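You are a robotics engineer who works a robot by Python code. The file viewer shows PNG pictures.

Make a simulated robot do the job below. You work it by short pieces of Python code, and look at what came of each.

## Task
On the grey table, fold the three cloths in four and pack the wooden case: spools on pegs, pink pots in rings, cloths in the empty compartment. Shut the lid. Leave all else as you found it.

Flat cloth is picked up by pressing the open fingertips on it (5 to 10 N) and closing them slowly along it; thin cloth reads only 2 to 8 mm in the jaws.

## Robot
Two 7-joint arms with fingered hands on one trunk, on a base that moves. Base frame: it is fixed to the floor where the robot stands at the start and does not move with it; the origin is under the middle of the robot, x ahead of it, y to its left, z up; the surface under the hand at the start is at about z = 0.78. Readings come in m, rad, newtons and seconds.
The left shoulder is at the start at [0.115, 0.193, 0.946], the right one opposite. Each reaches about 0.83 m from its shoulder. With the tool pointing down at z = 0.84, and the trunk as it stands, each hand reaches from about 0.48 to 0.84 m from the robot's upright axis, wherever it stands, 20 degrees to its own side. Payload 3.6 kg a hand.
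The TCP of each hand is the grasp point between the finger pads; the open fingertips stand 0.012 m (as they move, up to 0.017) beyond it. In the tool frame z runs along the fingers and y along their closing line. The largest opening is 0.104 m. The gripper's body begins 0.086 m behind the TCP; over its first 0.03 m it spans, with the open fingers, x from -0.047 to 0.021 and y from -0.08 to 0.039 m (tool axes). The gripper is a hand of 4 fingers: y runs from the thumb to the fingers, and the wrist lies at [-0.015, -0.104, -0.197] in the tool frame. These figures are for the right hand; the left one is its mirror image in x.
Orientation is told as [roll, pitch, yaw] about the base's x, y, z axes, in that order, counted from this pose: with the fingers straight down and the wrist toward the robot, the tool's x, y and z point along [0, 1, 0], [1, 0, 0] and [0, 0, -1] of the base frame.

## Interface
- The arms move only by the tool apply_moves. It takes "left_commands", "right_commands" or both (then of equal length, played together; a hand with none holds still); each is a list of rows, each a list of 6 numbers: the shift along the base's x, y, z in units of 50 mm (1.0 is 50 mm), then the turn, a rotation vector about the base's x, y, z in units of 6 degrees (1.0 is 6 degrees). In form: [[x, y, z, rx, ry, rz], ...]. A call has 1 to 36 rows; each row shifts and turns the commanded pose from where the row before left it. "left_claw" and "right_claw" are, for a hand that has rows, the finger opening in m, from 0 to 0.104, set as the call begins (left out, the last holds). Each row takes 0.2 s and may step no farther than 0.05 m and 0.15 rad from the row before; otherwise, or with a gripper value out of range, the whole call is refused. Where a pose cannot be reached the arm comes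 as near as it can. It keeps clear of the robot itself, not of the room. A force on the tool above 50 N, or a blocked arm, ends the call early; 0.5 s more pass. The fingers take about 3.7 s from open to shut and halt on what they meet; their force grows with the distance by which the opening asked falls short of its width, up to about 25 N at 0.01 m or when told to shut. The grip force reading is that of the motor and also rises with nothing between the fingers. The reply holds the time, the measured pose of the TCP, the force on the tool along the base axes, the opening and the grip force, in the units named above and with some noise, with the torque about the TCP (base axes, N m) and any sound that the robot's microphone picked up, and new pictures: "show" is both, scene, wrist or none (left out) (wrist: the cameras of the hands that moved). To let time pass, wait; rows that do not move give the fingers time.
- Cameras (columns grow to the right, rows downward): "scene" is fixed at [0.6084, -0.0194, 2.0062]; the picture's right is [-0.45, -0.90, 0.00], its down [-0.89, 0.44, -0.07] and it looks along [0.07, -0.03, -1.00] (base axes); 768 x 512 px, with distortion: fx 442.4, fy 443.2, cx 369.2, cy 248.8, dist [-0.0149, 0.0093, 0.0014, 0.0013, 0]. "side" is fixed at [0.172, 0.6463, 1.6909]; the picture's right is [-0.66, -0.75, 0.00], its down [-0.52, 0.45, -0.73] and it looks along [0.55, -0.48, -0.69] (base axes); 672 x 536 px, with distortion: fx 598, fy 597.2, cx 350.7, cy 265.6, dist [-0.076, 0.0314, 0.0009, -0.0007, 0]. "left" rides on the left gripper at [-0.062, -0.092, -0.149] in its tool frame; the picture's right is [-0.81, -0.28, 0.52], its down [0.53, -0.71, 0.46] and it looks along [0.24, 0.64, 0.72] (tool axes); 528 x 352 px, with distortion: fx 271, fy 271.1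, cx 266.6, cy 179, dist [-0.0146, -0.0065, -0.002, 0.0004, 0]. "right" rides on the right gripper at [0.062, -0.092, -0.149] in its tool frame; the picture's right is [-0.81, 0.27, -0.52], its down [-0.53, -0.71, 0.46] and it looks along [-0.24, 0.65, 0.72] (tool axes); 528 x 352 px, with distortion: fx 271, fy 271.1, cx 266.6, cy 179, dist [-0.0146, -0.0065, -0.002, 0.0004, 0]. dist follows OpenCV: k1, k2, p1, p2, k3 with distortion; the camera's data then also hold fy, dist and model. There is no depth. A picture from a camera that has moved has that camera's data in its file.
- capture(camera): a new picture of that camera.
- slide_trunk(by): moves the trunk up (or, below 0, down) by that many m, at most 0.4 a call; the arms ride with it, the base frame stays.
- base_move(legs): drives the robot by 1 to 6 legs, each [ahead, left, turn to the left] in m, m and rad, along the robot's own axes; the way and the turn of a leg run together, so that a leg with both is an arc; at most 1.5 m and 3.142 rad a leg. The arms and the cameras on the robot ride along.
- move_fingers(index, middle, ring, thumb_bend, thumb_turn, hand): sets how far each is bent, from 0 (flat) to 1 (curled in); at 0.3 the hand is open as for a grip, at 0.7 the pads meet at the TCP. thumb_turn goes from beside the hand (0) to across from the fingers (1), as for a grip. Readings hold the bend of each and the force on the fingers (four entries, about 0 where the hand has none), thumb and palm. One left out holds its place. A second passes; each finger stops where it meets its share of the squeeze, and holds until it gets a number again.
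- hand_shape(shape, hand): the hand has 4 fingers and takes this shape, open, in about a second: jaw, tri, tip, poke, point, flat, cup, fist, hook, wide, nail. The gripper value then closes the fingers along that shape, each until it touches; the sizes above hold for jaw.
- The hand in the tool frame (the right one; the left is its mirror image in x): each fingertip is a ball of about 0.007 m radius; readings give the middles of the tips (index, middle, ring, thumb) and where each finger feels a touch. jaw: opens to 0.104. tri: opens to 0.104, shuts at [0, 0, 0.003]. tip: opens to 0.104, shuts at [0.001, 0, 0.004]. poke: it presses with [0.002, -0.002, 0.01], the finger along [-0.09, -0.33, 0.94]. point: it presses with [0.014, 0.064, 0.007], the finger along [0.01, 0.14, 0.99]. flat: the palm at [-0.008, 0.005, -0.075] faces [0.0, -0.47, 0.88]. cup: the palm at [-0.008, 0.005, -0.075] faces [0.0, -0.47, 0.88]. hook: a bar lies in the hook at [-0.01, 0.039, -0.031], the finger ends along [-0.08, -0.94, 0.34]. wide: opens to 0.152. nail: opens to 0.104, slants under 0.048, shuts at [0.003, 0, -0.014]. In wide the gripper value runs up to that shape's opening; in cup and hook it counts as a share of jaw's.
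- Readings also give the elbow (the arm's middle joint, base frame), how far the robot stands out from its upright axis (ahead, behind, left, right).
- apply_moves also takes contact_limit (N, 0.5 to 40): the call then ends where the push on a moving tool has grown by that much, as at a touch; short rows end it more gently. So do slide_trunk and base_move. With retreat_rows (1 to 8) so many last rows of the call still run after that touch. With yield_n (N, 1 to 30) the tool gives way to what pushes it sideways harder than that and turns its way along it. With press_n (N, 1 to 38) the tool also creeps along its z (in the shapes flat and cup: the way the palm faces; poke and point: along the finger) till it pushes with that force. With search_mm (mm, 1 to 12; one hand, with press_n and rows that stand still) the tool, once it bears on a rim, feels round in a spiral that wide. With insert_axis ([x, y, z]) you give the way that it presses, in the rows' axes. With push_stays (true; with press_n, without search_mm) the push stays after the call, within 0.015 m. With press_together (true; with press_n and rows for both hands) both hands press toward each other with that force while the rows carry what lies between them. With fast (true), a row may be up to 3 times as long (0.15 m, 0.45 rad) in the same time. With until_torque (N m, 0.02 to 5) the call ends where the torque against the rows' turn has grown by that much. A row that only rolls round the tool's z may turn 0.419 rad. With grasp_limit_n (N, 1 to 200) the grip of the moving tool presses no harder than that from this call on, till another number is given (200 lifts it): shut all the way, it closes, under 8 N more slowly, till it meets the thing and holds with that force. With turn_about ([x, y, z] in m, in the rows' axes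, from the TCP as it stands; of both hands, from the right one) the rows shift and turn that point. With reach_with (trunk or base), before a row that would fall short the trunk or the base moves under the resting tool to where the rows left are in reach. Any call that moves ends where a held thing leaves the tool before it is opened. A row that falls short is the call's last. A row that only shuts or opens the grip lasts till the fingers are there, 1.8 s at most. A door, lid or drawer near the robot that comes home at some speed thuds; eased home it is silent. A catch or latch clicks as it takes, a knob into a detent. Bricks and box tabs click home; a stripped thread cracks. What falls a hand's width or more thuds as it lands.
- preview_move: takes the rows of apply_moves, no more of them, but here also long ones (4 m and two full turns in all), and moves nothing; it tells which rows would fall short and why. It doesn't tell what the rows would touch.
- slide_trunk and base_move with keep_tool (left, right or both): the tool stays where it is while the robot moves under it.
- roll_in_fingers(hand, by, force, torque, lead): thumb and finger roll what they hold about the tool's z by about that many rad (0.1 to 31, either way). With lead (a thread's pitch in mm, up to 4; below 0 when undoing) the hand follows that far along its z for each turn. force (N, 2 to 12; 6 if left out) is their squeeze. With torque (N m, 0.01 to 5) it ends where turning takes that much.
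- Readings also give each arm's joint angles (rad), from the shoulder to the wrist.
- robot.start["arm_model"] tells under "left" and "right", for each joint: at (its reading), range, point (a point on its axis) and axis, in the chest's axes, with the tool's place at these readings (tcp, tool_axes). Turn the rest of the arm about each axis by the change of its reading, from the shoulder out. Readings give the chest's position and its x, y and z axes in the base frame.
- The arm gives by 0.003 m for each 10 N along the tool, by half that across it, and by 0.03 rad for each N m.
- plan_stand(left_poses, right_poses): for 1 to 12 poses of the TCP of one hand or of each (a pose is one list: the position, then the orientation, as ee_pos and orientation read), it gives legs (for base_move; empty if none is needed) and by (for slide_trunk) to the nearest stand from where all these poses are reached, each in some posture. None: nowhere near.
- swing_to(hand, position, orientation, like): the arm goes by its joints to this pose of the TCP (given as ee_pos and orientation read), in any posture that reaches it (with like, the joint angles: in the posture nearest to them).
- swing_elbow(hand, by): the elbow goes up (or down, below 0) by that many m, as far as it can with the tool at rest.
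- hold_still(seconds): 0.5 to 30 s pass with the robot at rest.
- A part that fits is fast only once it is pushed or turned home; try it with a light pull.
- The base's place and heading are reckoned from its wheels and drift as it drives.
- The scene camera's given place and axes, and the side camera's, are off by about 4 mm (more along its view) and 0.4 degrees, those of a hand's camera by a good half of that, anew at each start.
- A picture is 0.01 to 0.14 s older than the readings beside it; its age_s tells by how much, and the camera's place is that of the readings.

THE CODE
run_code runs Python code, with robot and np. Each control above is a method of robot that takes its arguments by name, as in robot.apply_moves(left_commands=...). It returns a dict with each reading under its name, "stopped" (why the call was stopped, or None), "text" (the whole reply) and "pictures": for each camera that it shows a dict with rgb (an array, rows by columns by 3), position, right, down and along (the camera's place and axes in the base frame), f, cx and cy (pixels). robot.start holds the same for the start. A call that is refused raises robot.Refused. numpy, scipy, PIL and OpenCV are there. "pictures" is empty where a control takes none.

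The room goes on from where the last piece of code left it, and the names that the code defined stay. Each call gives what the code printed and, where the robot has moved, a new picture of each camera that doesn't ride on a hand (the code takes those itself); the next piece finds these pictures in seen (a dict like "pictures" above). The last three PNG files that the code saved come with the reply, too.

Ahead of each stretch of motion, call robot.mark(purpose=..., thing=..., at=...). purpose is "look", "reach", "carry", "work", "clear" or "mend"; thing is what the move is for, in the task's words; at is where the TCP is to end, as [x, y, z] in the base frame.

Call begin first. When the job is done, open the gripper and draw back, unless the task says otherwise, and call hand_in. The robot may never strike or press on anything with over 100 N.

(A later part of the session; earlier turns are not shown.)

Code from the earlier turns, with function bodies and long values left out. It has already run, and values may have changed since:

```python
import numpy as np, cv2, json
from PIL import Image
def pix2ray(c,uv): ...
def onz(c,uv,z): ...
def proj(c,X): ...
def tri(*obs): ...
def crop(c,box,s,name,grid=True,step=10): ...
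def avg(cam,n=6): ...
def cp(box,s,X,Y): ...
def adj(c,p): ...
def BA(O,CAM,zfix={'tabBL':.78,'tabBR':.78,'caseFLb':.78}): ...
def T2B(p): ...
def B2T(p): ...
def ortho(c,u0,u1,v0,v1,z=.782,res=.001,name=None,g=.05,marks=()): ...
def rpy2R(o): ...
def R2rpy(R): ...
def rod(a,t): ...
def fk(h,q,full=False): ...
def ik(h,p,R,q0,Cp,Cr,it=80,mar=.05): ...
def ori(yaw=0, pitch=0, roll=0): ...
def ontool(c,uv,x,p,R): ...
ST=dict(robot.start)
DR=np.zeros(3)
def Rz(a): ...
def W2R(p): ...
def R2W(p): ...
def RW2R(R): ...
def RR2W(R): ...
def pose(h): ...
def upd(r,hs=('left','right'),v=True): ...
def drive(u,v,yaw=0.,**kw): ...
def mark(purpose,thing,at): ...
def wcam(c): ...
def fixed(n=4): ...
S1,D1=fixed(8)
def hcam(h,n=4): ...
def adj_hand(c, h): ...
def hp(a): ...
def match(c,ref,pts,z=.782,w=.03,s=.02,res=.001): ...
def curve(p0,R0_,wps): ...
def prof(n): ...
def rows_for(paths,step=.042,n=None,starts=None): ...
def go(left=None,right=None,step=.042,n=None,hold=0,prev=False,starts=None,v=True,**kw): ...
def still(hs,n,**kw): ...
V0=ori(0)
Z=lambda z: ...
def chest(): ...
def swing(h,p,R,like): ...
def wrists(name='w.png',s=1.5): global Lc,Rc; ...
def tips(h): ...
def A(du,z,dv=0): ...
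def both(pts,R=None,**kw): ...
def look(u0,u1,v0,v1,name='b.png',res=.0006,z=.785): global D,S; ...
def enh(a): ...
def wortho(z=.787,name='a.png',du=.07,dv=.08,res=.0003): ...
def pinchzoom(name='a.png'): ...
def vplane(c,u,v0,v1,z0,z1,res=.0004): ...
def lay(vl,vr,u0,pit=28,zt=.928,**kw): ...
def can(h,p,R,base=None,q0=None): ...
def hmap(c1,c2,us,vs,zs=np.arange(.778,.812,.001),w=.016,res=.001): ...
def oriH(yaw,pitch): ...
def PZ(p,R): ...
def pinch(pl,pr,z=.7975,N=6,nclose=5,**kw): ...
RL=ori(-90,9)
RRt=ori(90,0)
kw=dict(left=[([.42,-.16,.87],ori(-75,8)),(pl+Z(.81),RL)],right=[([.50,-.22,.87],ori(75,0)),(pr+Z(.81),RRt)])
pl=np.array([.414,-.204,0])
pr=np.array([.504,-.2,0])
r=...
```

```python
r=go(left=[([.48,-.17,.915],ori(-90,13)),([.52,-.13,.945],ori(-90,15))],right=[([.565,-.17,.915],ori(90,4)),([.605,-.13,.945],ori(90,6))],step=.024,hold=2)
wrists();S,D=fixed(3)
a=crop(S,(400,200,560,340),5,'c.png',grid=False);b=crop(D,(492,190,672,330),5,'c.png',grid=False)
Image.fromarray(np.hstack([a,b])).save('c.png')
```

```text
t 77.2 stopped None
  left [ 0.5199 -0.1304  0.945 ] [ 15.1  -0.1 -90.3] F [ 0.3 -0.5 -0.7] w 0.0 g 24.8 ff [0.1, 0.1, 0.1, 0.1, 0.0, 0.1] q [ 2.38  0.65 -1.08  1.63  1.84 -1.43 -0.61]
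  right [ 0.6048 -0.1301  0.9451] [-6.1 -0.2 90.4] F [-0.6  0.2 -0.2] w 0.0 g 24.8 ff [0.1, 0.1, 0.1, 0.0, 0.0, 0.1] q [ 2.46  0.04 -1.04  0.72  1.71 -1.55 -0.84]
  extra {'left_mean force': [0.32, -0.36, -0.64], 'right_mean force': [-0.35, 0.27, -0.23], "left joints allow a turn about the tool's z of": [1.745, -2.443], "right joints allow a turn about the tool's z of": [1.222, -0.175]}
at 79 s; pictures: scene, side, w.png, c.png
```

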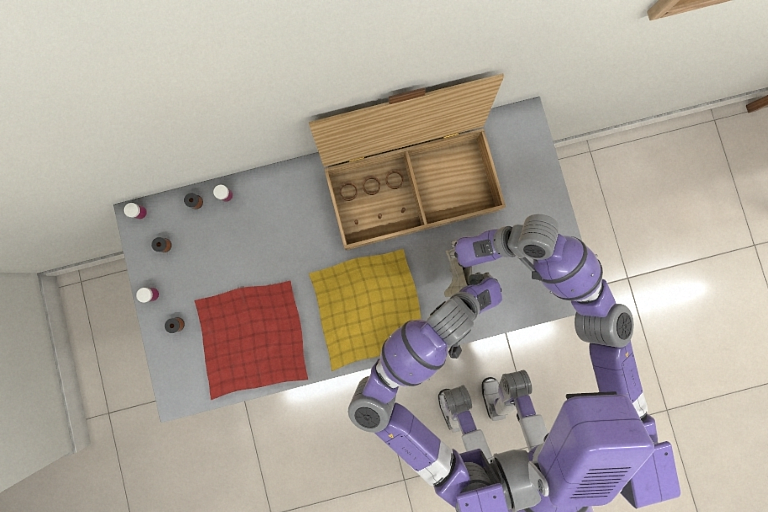

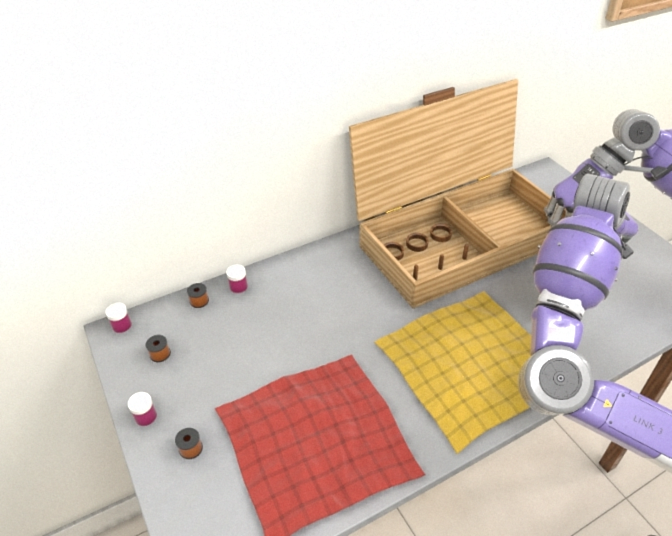

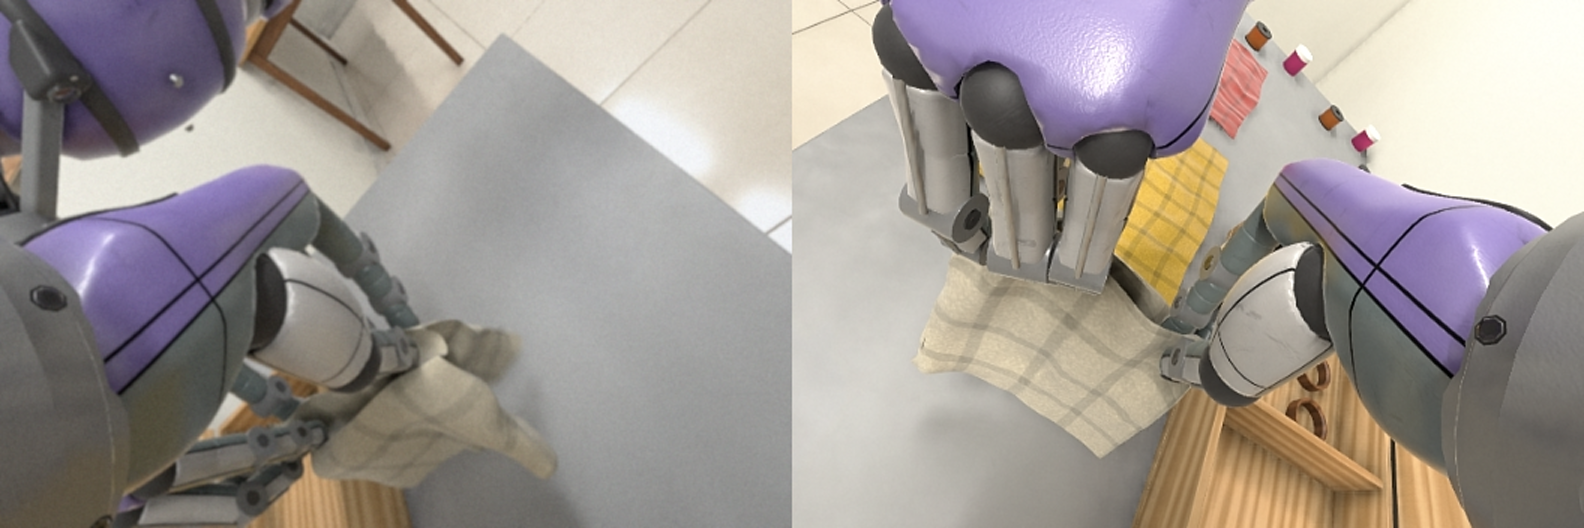

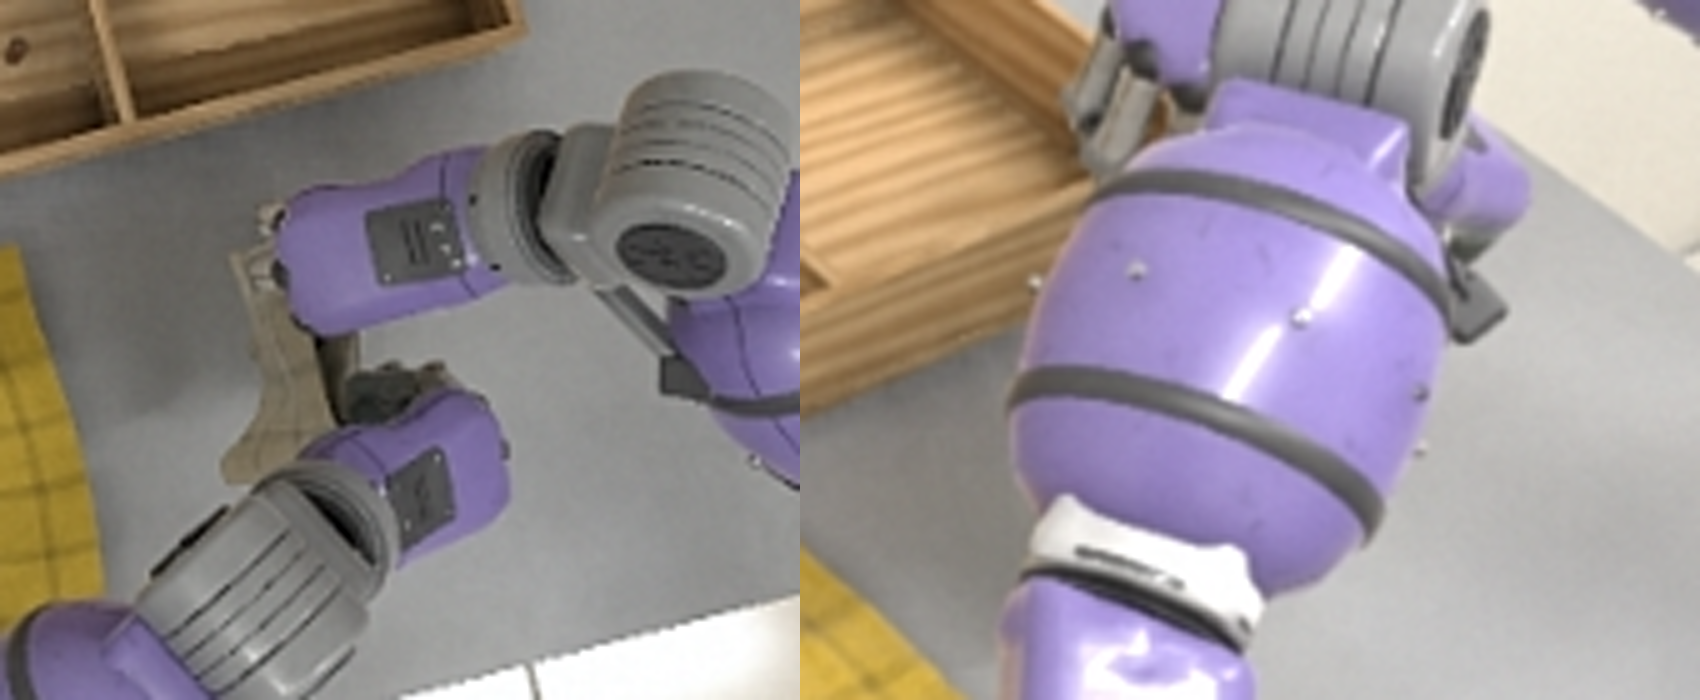

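```python
Lc=hcam('left',4);Rc=hcam('right',4);S,D=fixed(4)
crop(enh(Lc['rgb']),(180,190,400,352),5,'a.png');crop(enh(Rc['rgb']),(60,150,290,320),5,'b.png');crop(enh(S['rgb']),(435,235,495,305),14,'c.png')
```

```text
at 79 s; pictures: a.png, b.png, c.png
```

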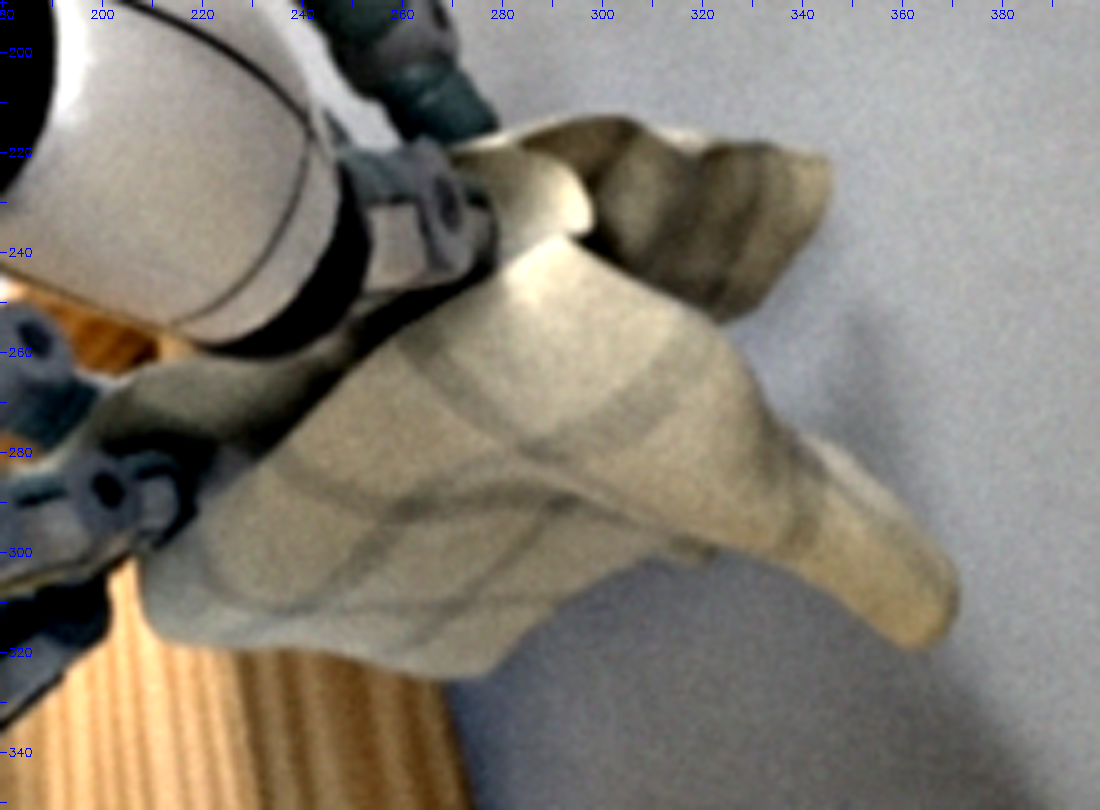

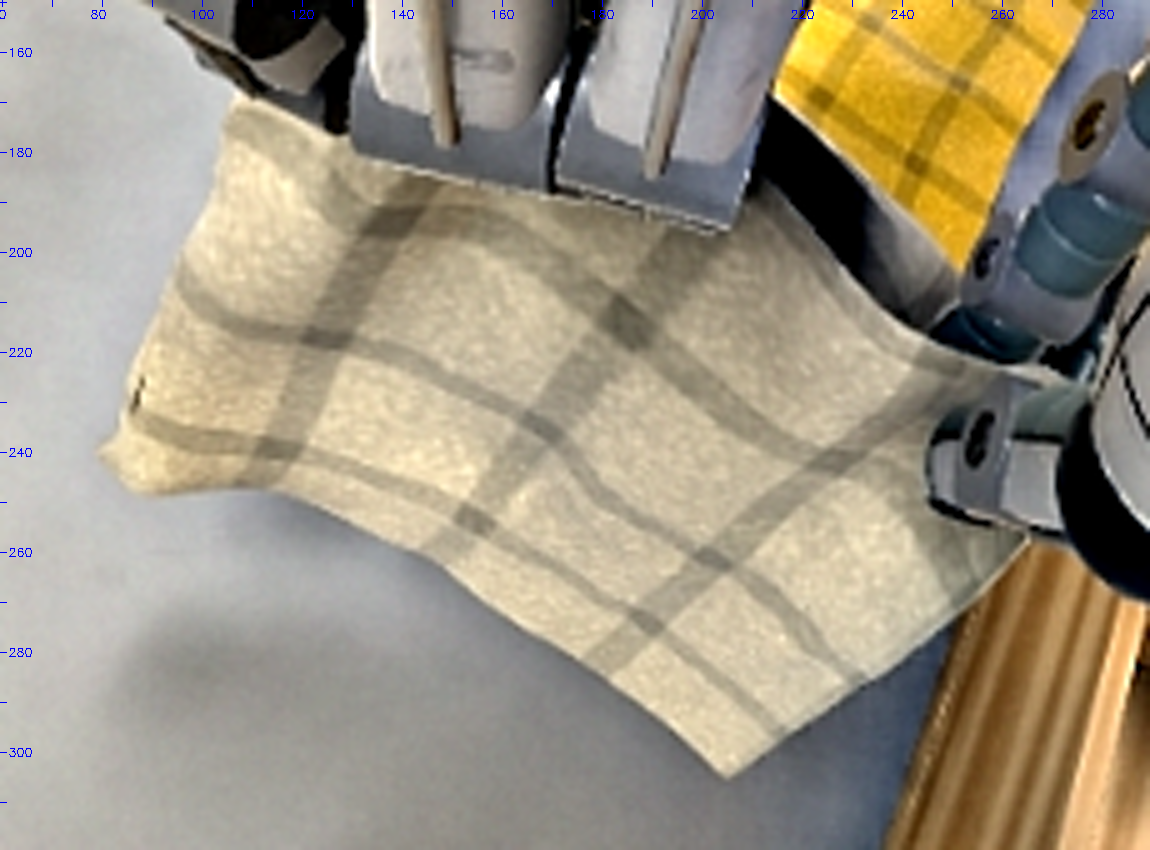

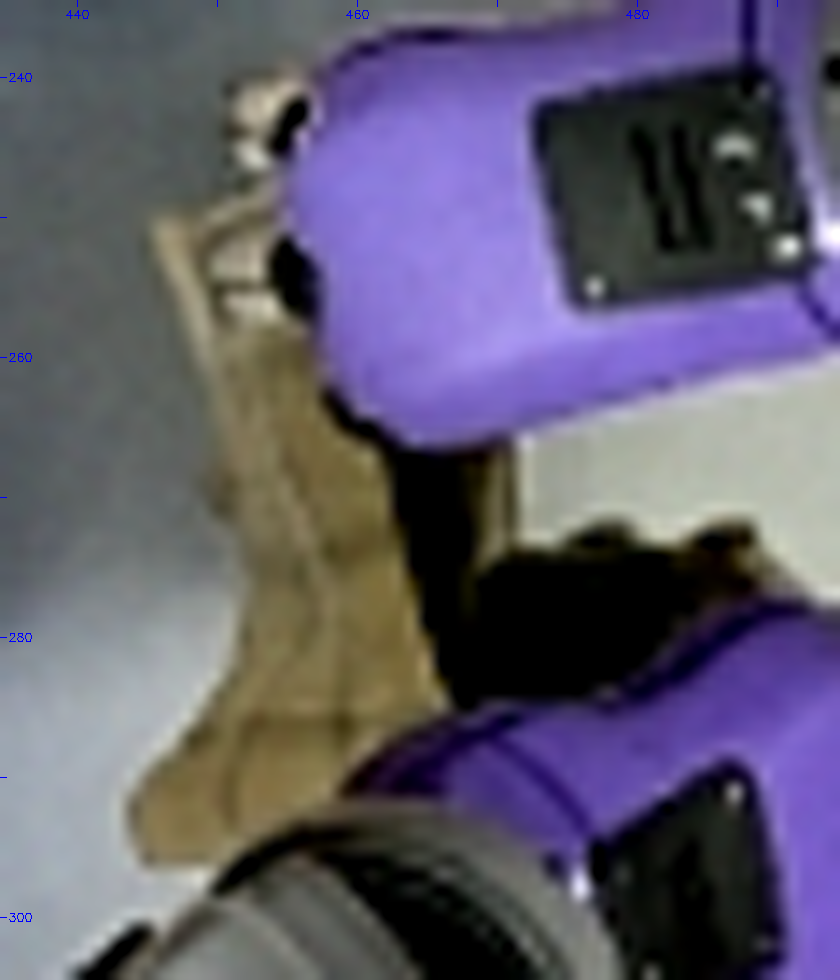

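```python
X,e=tri((Lc,[345,222]),(Rc,[80,241]));print('right half near corner',B2T(X).round(3),np.round(e,4))
X,e=tri((Lc,[366,315]),(S,[444.5,294.5]));print('left half near corner',B2T(X).round(3),np.round(e,4))
X,e=tri((Lc,[277,324]),(S,[445.5,250]));print('left half far corner',B2T(X).round(3),np.round(e,4))
for z in(.81,.82,.83): print(z,B2T(onz(Rc,[205,305],z)).round(3),B2T(onz(Rc,[146,262],z)).round(3))
```

```text
right half near corner [ 0.513 -0.161  0.829] [0.0001 0.0001]
left half near corner [ 0.516 -0.069  0.876] [0.0021 0.0021]
left half far corner [ 0.626 -0.105  0.845] [0.0012 0.0012]
0.81 [ 0.642 -0.154  0.81 ] [ 0.569 -0.145  0.81 ]
0.82 [ 0.638 -0.157  0.82 ] [ 0.568 -0.148  0.82 ]
0.83 [ 0.634 -0.159  0.83 ] [ 0.566 -0.151  0.83 ]
at 79 s; pictures: none, as the robot has not moved
```

```python
def lay2(W,ul,ur,pl_=15,pr_=6,step=.022,**kw):
    return go(left=[([ul,v,z],ori(-90,pl_,ro)) for v,z,ro in W],right=[([ur,v,z],ori(90,pr_,ro)) for v,z,ro in W],step=step,**kw)
W=[(-.135,.922,22),(-.165,.90,28),(-.225,.868,28),(-.305,.817,28)]
r=lay2(W,.52,.605,prev=True)
if 'every row' in r['text']:
    mark('work','beige cloth',[.605,-.305,.817])
    r=lay2(W,.52,.605,step=.026)
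    wrists();look(.42,.72,-.40,-.08,res=.0005)
```

```text
17 every row is in reach
left fingertips at the last pose, as now bent (base frame): [[0.434, -0.408, 0.809], [0.454, -0.406, 0.816], [0.466, -0.412, 0.822], [0.441, -0.4, 0.817]]
right fingertips at the last pose, as now bent (base frame): [[0.518, -0.414, 0.814], [0.533, -0.419, 0.816], [0.551, -0.428, 0.819], [0.521, -0.428, 0.81]]
t 82.0 stopped None
  left [ 0.5195 -0.3041  0.8166] [ 15.   28.1 -90. ] F [ 0.8 -0.4 -0.1] w 0.0 g 25.2 ff [0.1, 0.0, 0.0, 0.0, 0.0, 0.0] q [ 2.42 -0.03 -1.45  1.26  1.51 -1.5  -0.42]
  right [ 0.6057 -0.305   0.8173] [ -5.9 -27.8  89.7] F [-1.4  0.7 -0.4] w 0.0 g 24.9 ff [0.0, 0.0, 0.1, 0.1, 0.0, 0.0] q [ 1.87  0.6  -0.73  1.14  2.   -1.4  -1.18]
  extra {"left joints allow a turn about the tool's z of": [0.698, -2.094], "right joints allow a turn about the tool's z of": [1.222, -0.698]}
at 82 s; pictures: scene, side, w.png, b.png
```

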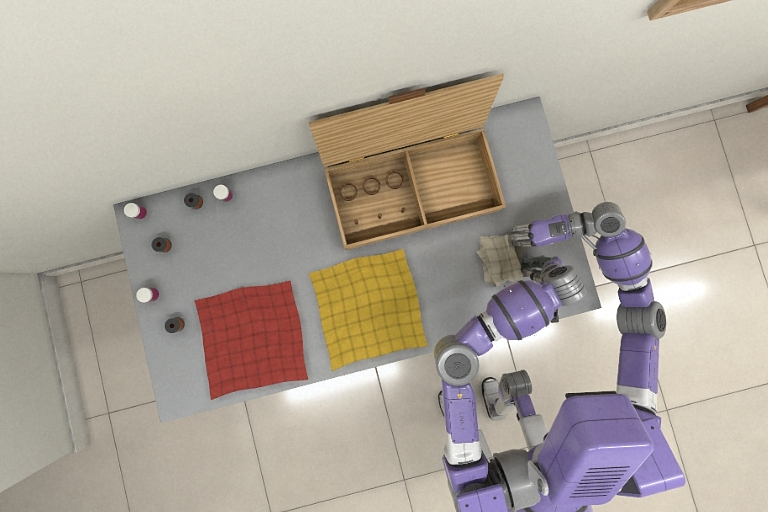

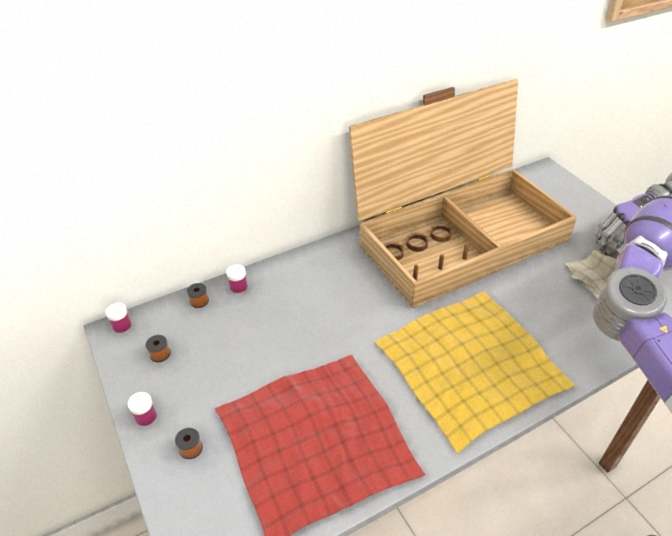

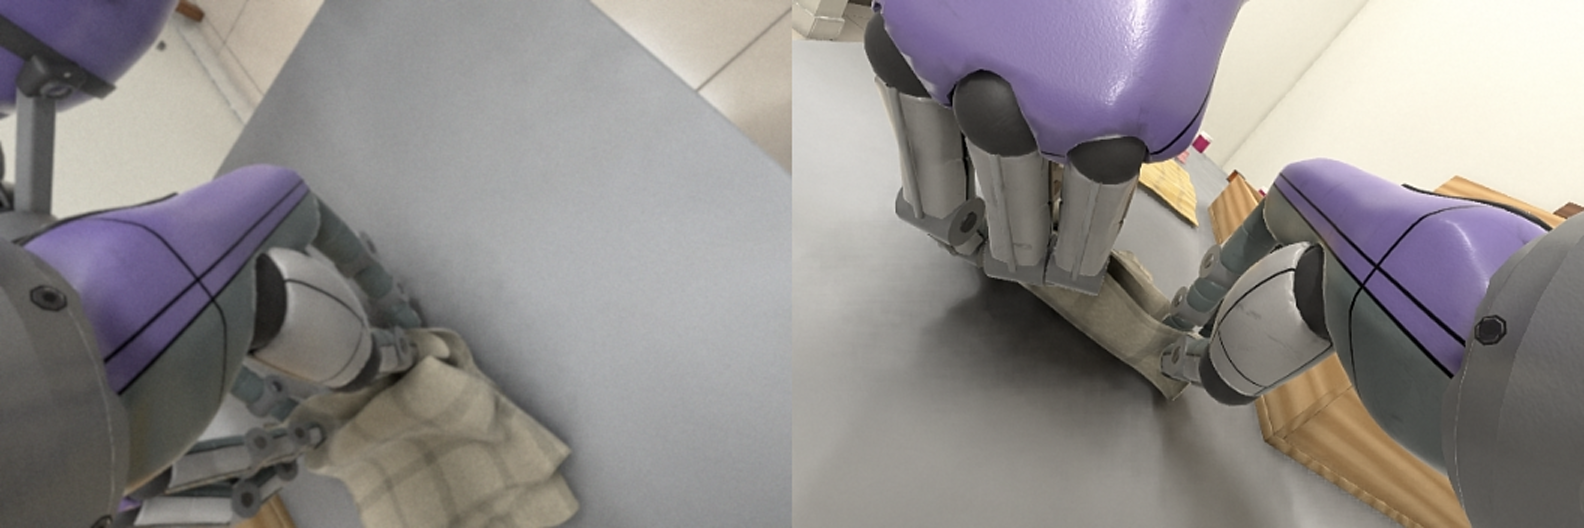

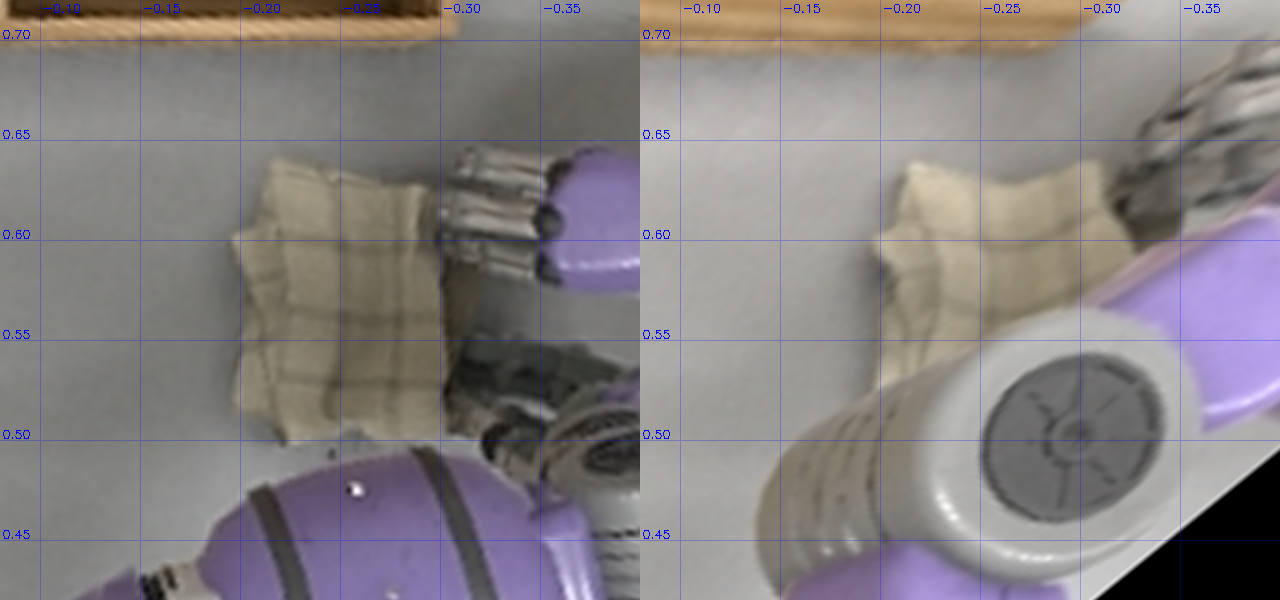

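```python
mark('clear','beige cloth',[.55,-.33,.92])
r=lay2([(-.317,.819,28)],.52,.605,n=4,left_claw=.04,right_claw=.04,v=False)
kw=dict(left=[([.52,-.32,.85],ori(-88,14,24)),([.52,-.22,.90],ori(-55,5,5)),([.525,-.09,.90],V0)],right=[([.605,-.325,.85],ori(88,6,24)),([.57,-.33,.90],ori(55,3,5)),([.525,-.305,.90],V0)])
r=go(**kw,prev=True)
if 'every row' in r['text']:
    r=go(**kw,step=.047)
    wrists();look(.42,.72,-.40,-.08,res=.0005)
```

```text
16 every row is in reach
left fingertips at the last pose, as now bent (base frame): [[0.514, -0.205, 0.896], [0.518, -0.188, 0.896], [0.522, -0.172, 0.9], [0.462, -0.188, 0.897]]
right fingertips at the last pose, as now bent (base frame): [[0.472, -0.404, 0.896], [0.469, -0.421, 0.896], [0.465, -0.438, 0.9], [0.417, -0.399, 0.897]]
t 86.6 stopped None
  left [ 0.5249 -0.0888  0.9003] [0.  0.  0.3] F [-0.1 -0.   0. ] w 0.0398 g 0.0 ff [0.0, 0.1, 0.0, 0.1, 0.0, 0.0] q [ 2.59  0.72 -1.44  1.94  1.3  -1.57  1.21]
  right [ 0.5246 -0.3056  0.9002] [ 0.2  0.3 -0.1] F [-0.   0.1  0.1] w 0.0401 g 0.1 ff [0.0, 0.0, 0.0, 0.0, 0.0, 0.0] q [ 2.35  0.7  -1.15  1.95  1.18 -1.75  1.13]
  extra {"left joints allow a turn about the tool's z of": [2.618, -2.269], "right joints allow a turn about the tool's z of": [2.269, -2.618]}
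at 87 s; pictures: scene, side, w.png, b.png
```

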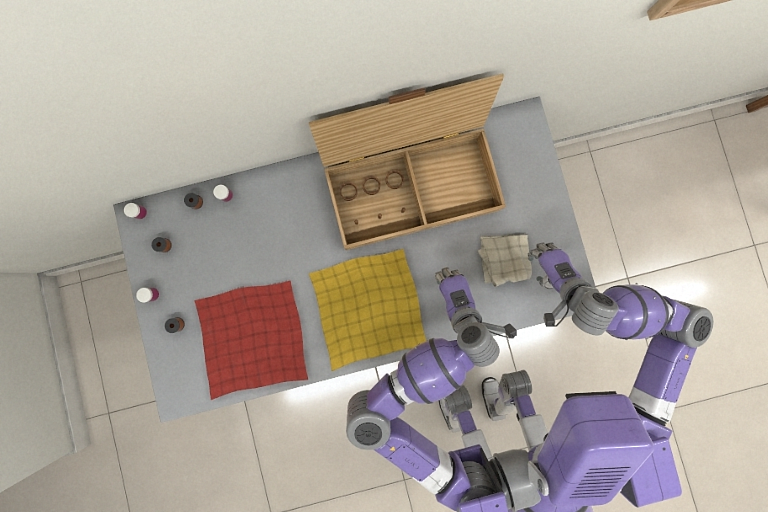

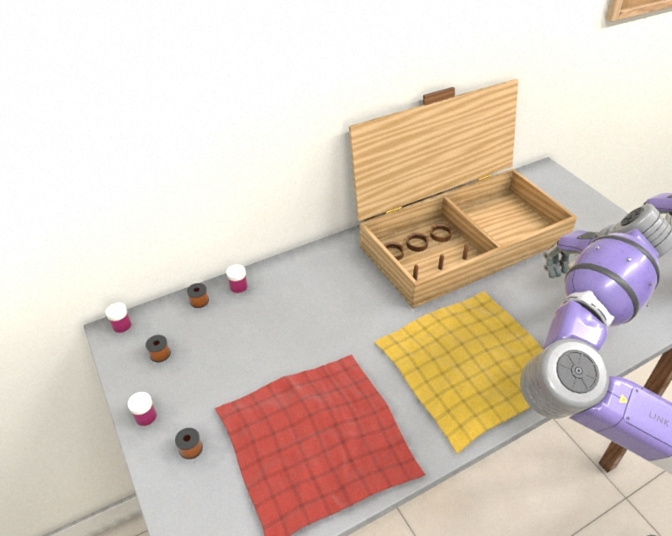

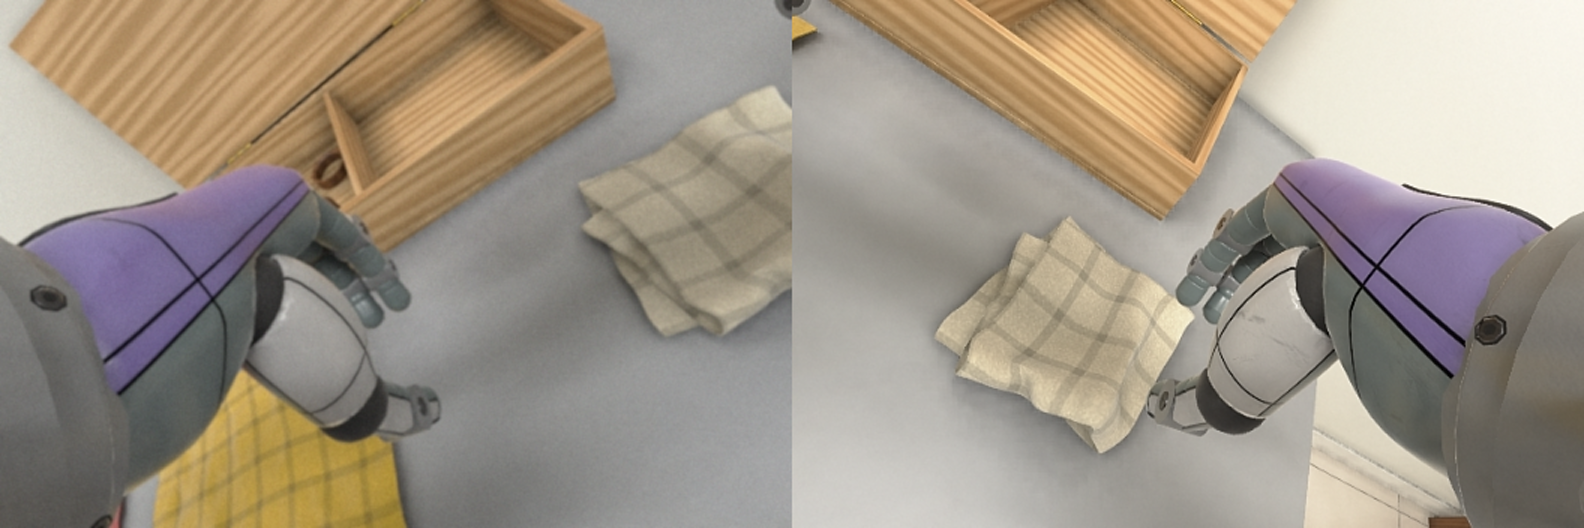

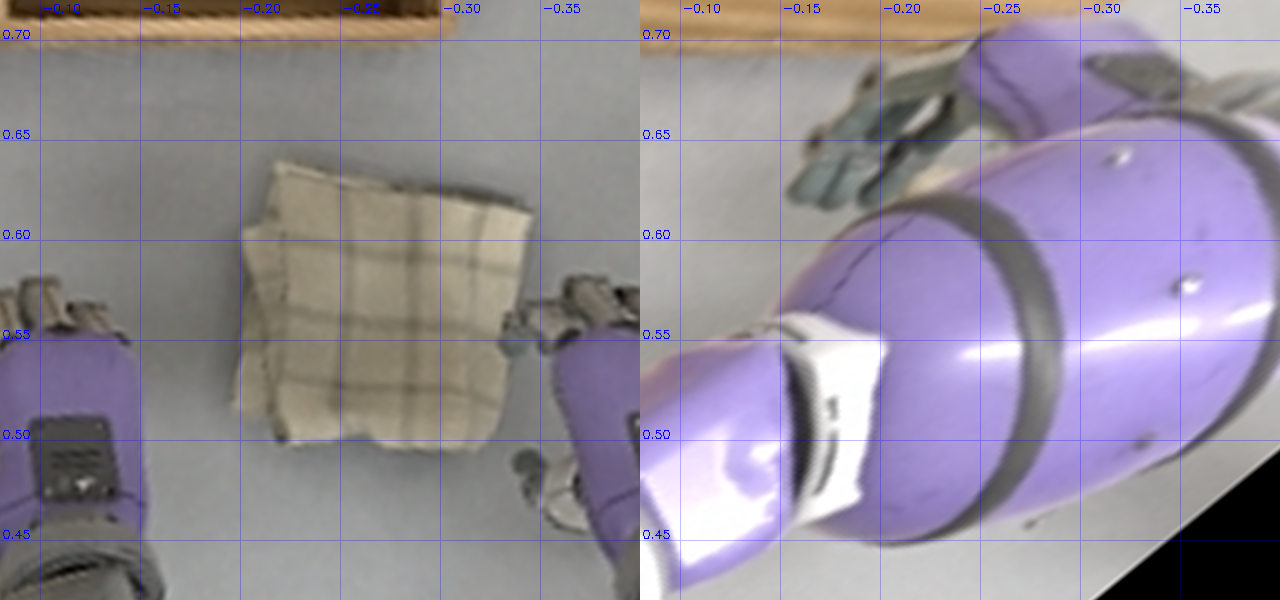

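```python
Rc=hcam('right',6);Lc=hcam('left',6)
H,Q=hmap(Lc,Rc,[.61,.59,.56,.53,.51],[-.21,-.23,-.255,-.285,-.31],zs=np.arange(.778,.825,.001),w=.012);print(H);print(Q)
a=crop(enh(Rc['rgb']),(80,130,290,320),4,'a.png',grid=False);b=crop(enh(Lc['rgb']),(370,45,528,235),4,'a.png',grid=False)
Image.fromarray(np.hstack([a,b])).save('a.png')
mark('reach','yellow cloth',[.53,.24,.795])
r=drive(-.05,.125)
Lc=hcam('left');Rc=hcam('right')
for c in(Lc,Rc): print(match(c,S1,[(.6,.13),(.55,.13),(.6,.07),(.6,.2),(.5,.13)],s=.015).round(4))
Image.fromarray(np.hstack([ortho(c,.36,.70,-.04,.31,res=.0007,z=.783) for c in(S1,Lc,Rc)])).save('b.png')
```

```text
[[ 0  2  4 11 12]
 [ 2  5  5 11 44]
 [-1  3  1  8 39]
 [ 1  4  2 30  7]
 [ 3  6 31 44 41]]
[[ 0.9  0.9  0.9  0.9  0.6]
 [ 0.9  0.9  0.9  0.9  0.3]
 [ 0.9  0.9  0.9  0.1 -0. ]
 [ 0.9  0.9  0.4  0.4  0.1]
 [ 0.7  0.6  0.3  0.1  0. ]]
t 90.1 stopped None
  left [0.5163 0.2409 0.9002] [ 0.1  0.  -0. ] F [-0.1  0.1 -0.2] w 0.0398 g 0.1 ff [0.1, 0.0, 0.0, 0.0, 0.0, 0.0] q [ 2.59  0.72 -1.44  1.94  1.3  -1.57  1.21]
  right [0.516  0.025  0.8997] [ 0.2  0.3 -0.1] F [ 0.1  0.  -0.1] w 0.0401 g 0.1 ff [0.0, 0.0, 0.0, 0.0, 0.0, 0.1] q [ 2.35  0.7  -1.15  1.95  1.18 -1.75  1.13]
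base [-0.0513  0.1429  0.    ] 0.22
[[0.6    0.13   0.0017 0.0033 0.9304]
 [0.55   0.13   0.0014 0.0034 0.9521]
 [0.6    0.07   0.0021 0.0025 0.907 ]
 [0.6    0.2    0.0021 0.0037 0.9233]
 [0.5    0.13   0.0017 0.0034 0.9115]]
[[0.6    0.13   0.0028 0.0014 0.9391]
 [0.55   0.13   0.0025 0.0012 0.9531]
 [0.6    0.07   0.0034 0.0008 0.9337]
 [0.6    0.2    0.0028 0.0018 0.9231]
 [0.5    0.13   0.0025 0.0012 0.9639]]
at 90 s; pictures: scene, side, a.png, b.png
```

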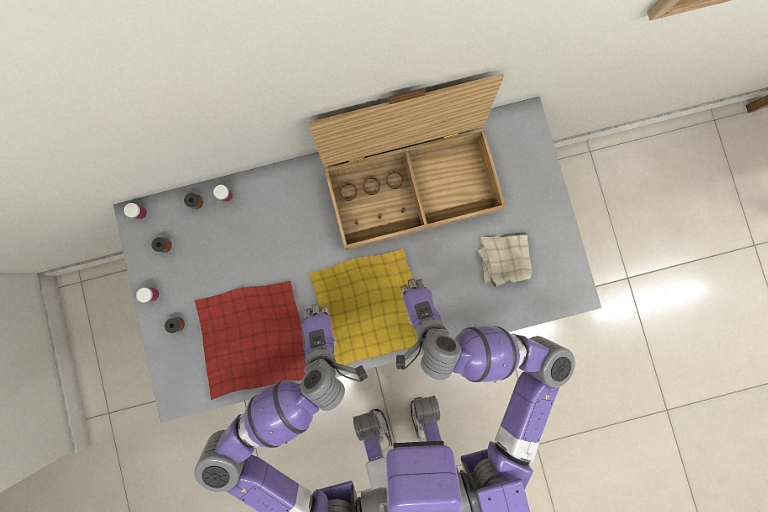

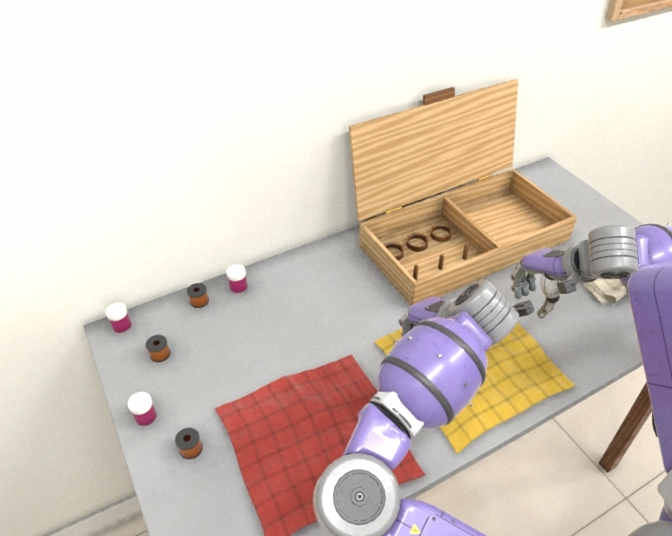

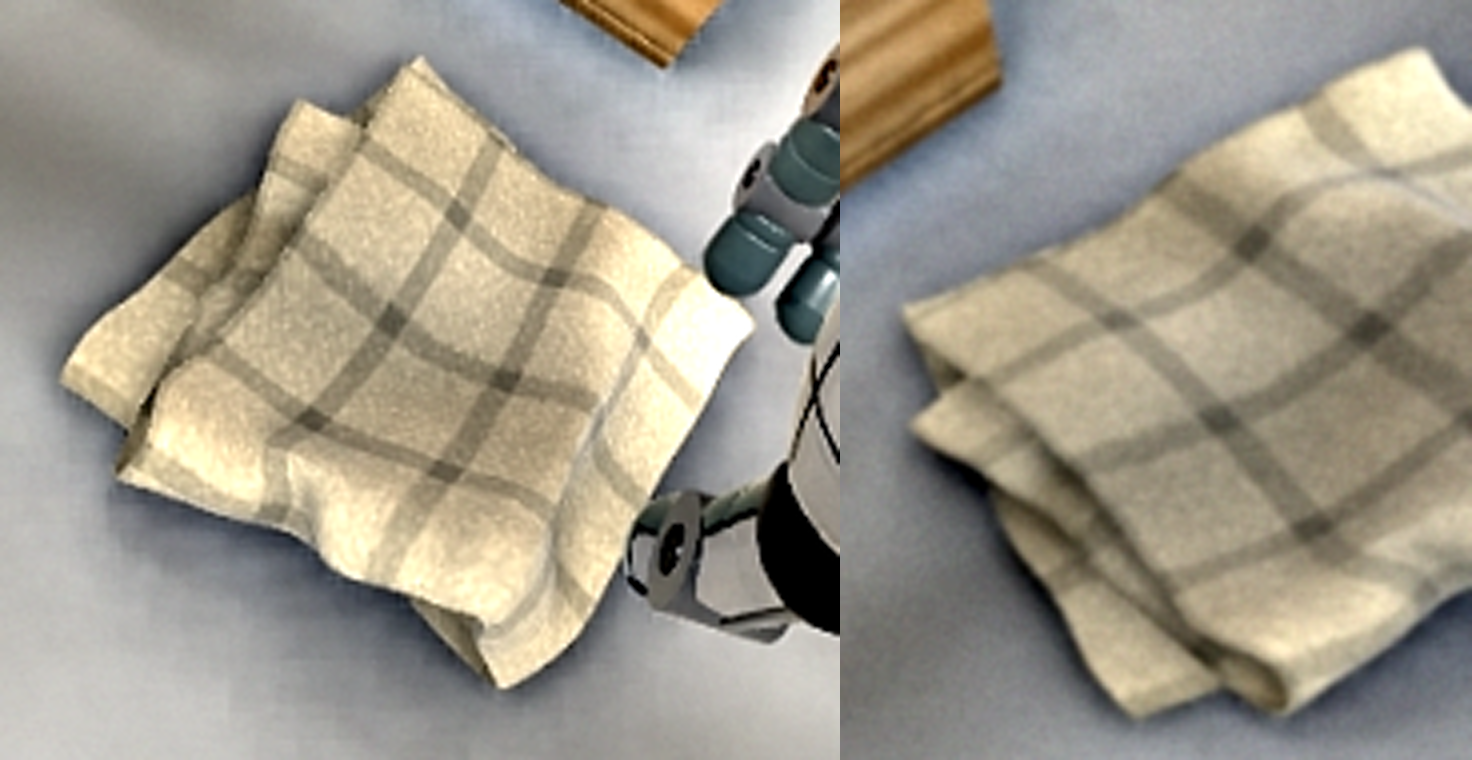

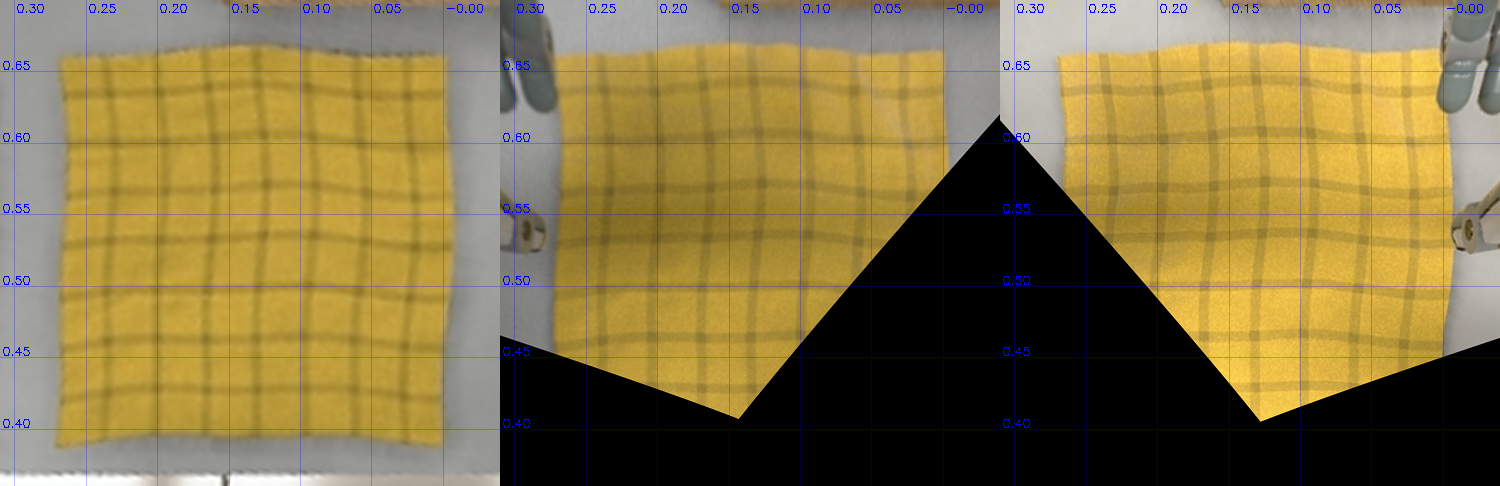

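```python
DR[:2]+=[.0022,.0023]
pl=np.array([.5265,.239,0]);pr=np.array([.5265,.021,0])
def down_pinch(pl,pr,RL,RR_,z=.7975,N=7,nclose=8,via=.83,thing='',**kw):
    mark('reach',thing,pr+Z(z))
    go(left=[(pl+Z(via),RL),pl+Z(z)],right=[(pr+Z(via),RR_),pr+Z(z)],step=.035,**kw)
    mark('work',thing,pr+Z(z-.004))
    still(('left','right'),4,press_n=N)
    still(('left','right'),nclose,press_n=N,left_claw=0.,right_claw=0.)
down_pinch(pl,pr,V0,V0,thing='yellow cloth')
wrists();pinchzoom()
```

```text
t 91.4 stopped None
  left [0.5267 0.2393 0.7977] [ 0.1  0.  -0. ] F [-0.1 -0.  -0.1] w 0.0398 g 0.0 ff [0.1, 0.1, 0.0, 0.1, 0.0, 0.0] q [ 2.4   0.75 -1.56  2.01  1.07 -1.43  1.29]
  right [0.5266 0.0213 0.7979] [ 0.1 -0.1 -0.1] F [ 0.1 -0.1 -0.1] w 0.0401 g 0.1 ff [0.1, 0.0, 0.0, 0.1, 0.0, 0.1] q [ 2.14  0.75 -1.24  2.02  0.97 -1.59  1.17]
  extra {"left joints allow a turn about the tool's z of": [3.491, -2.443], "right joints allow a turn about the tool's z of": [2.443, -3.491]}
t 92.7 stopped None
  left [0.5266 0.2391 0.7924] [ 0.  -0.2  0.1] F [0.4 0.2 7.6] w 0.0401 g 0.0 ff [0.0, 0.0, 0.1, 0.0, 0.0, 0.0] q [ 2.39  0.75 -1.56  2.01  1.05 -1.42  1.3 ]
  right [0.5265 0.0212 0.793 ] [ 0.1 -0.3 -0.1] F [ 0.2 -0.1  7.7] w 0.0409 g 0.0 ff [0.0, 0.0, 0.1, 0.0, 0.1, 0.1] q [ 2.13  0.75 -1.24  2.02  0.95 -1.58  1.17]
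  extra {'left_mean force': [0.03, 0.02, 3.95], 'right_mean force': [0.32, -0.12, 4.21], "left joints allow a turn about the tool's z of": [3.665, -2.443], "right joints allow a turn about the tool's z of": [2.443, -3.665]}
t 97.0 stopped None
  left [0.5257 0.2387 0.7934] [-0.1 -0.3 -0. ] F [-1.1 -1.1  7.3] w 0.0 g 24.5 ff [0.0, 0.0, 0.0, 0.1, 0.0, 0.0] q [ 2.39  0.75 -1.55  2.01  1.06 -1.42  1.3 ]
  right [0.5258 0.0225 0.7939] [ 0.3 -0.3 -0. ] F [-0.   2.1  6.8] w 0.0 g 25.3 ff [0.0, 0.1, 0.0, 0.0, 0.1, 0.0] q [ 2.12  0.75 -1.24  2.03  0.96 -1.58  1.18]
  extra {'left_mean force': [-1.28, -1.07, 7.33], 'right_mean force': [0.23, 2.05, 6.96], "left joints allow a turn about the tool's z of": [3.491, -2.443], "right joints allow a turn about the tool's z of": [2.443, -3.665]}
at 97 s; pictures: scene, side, w.png, a.png
```

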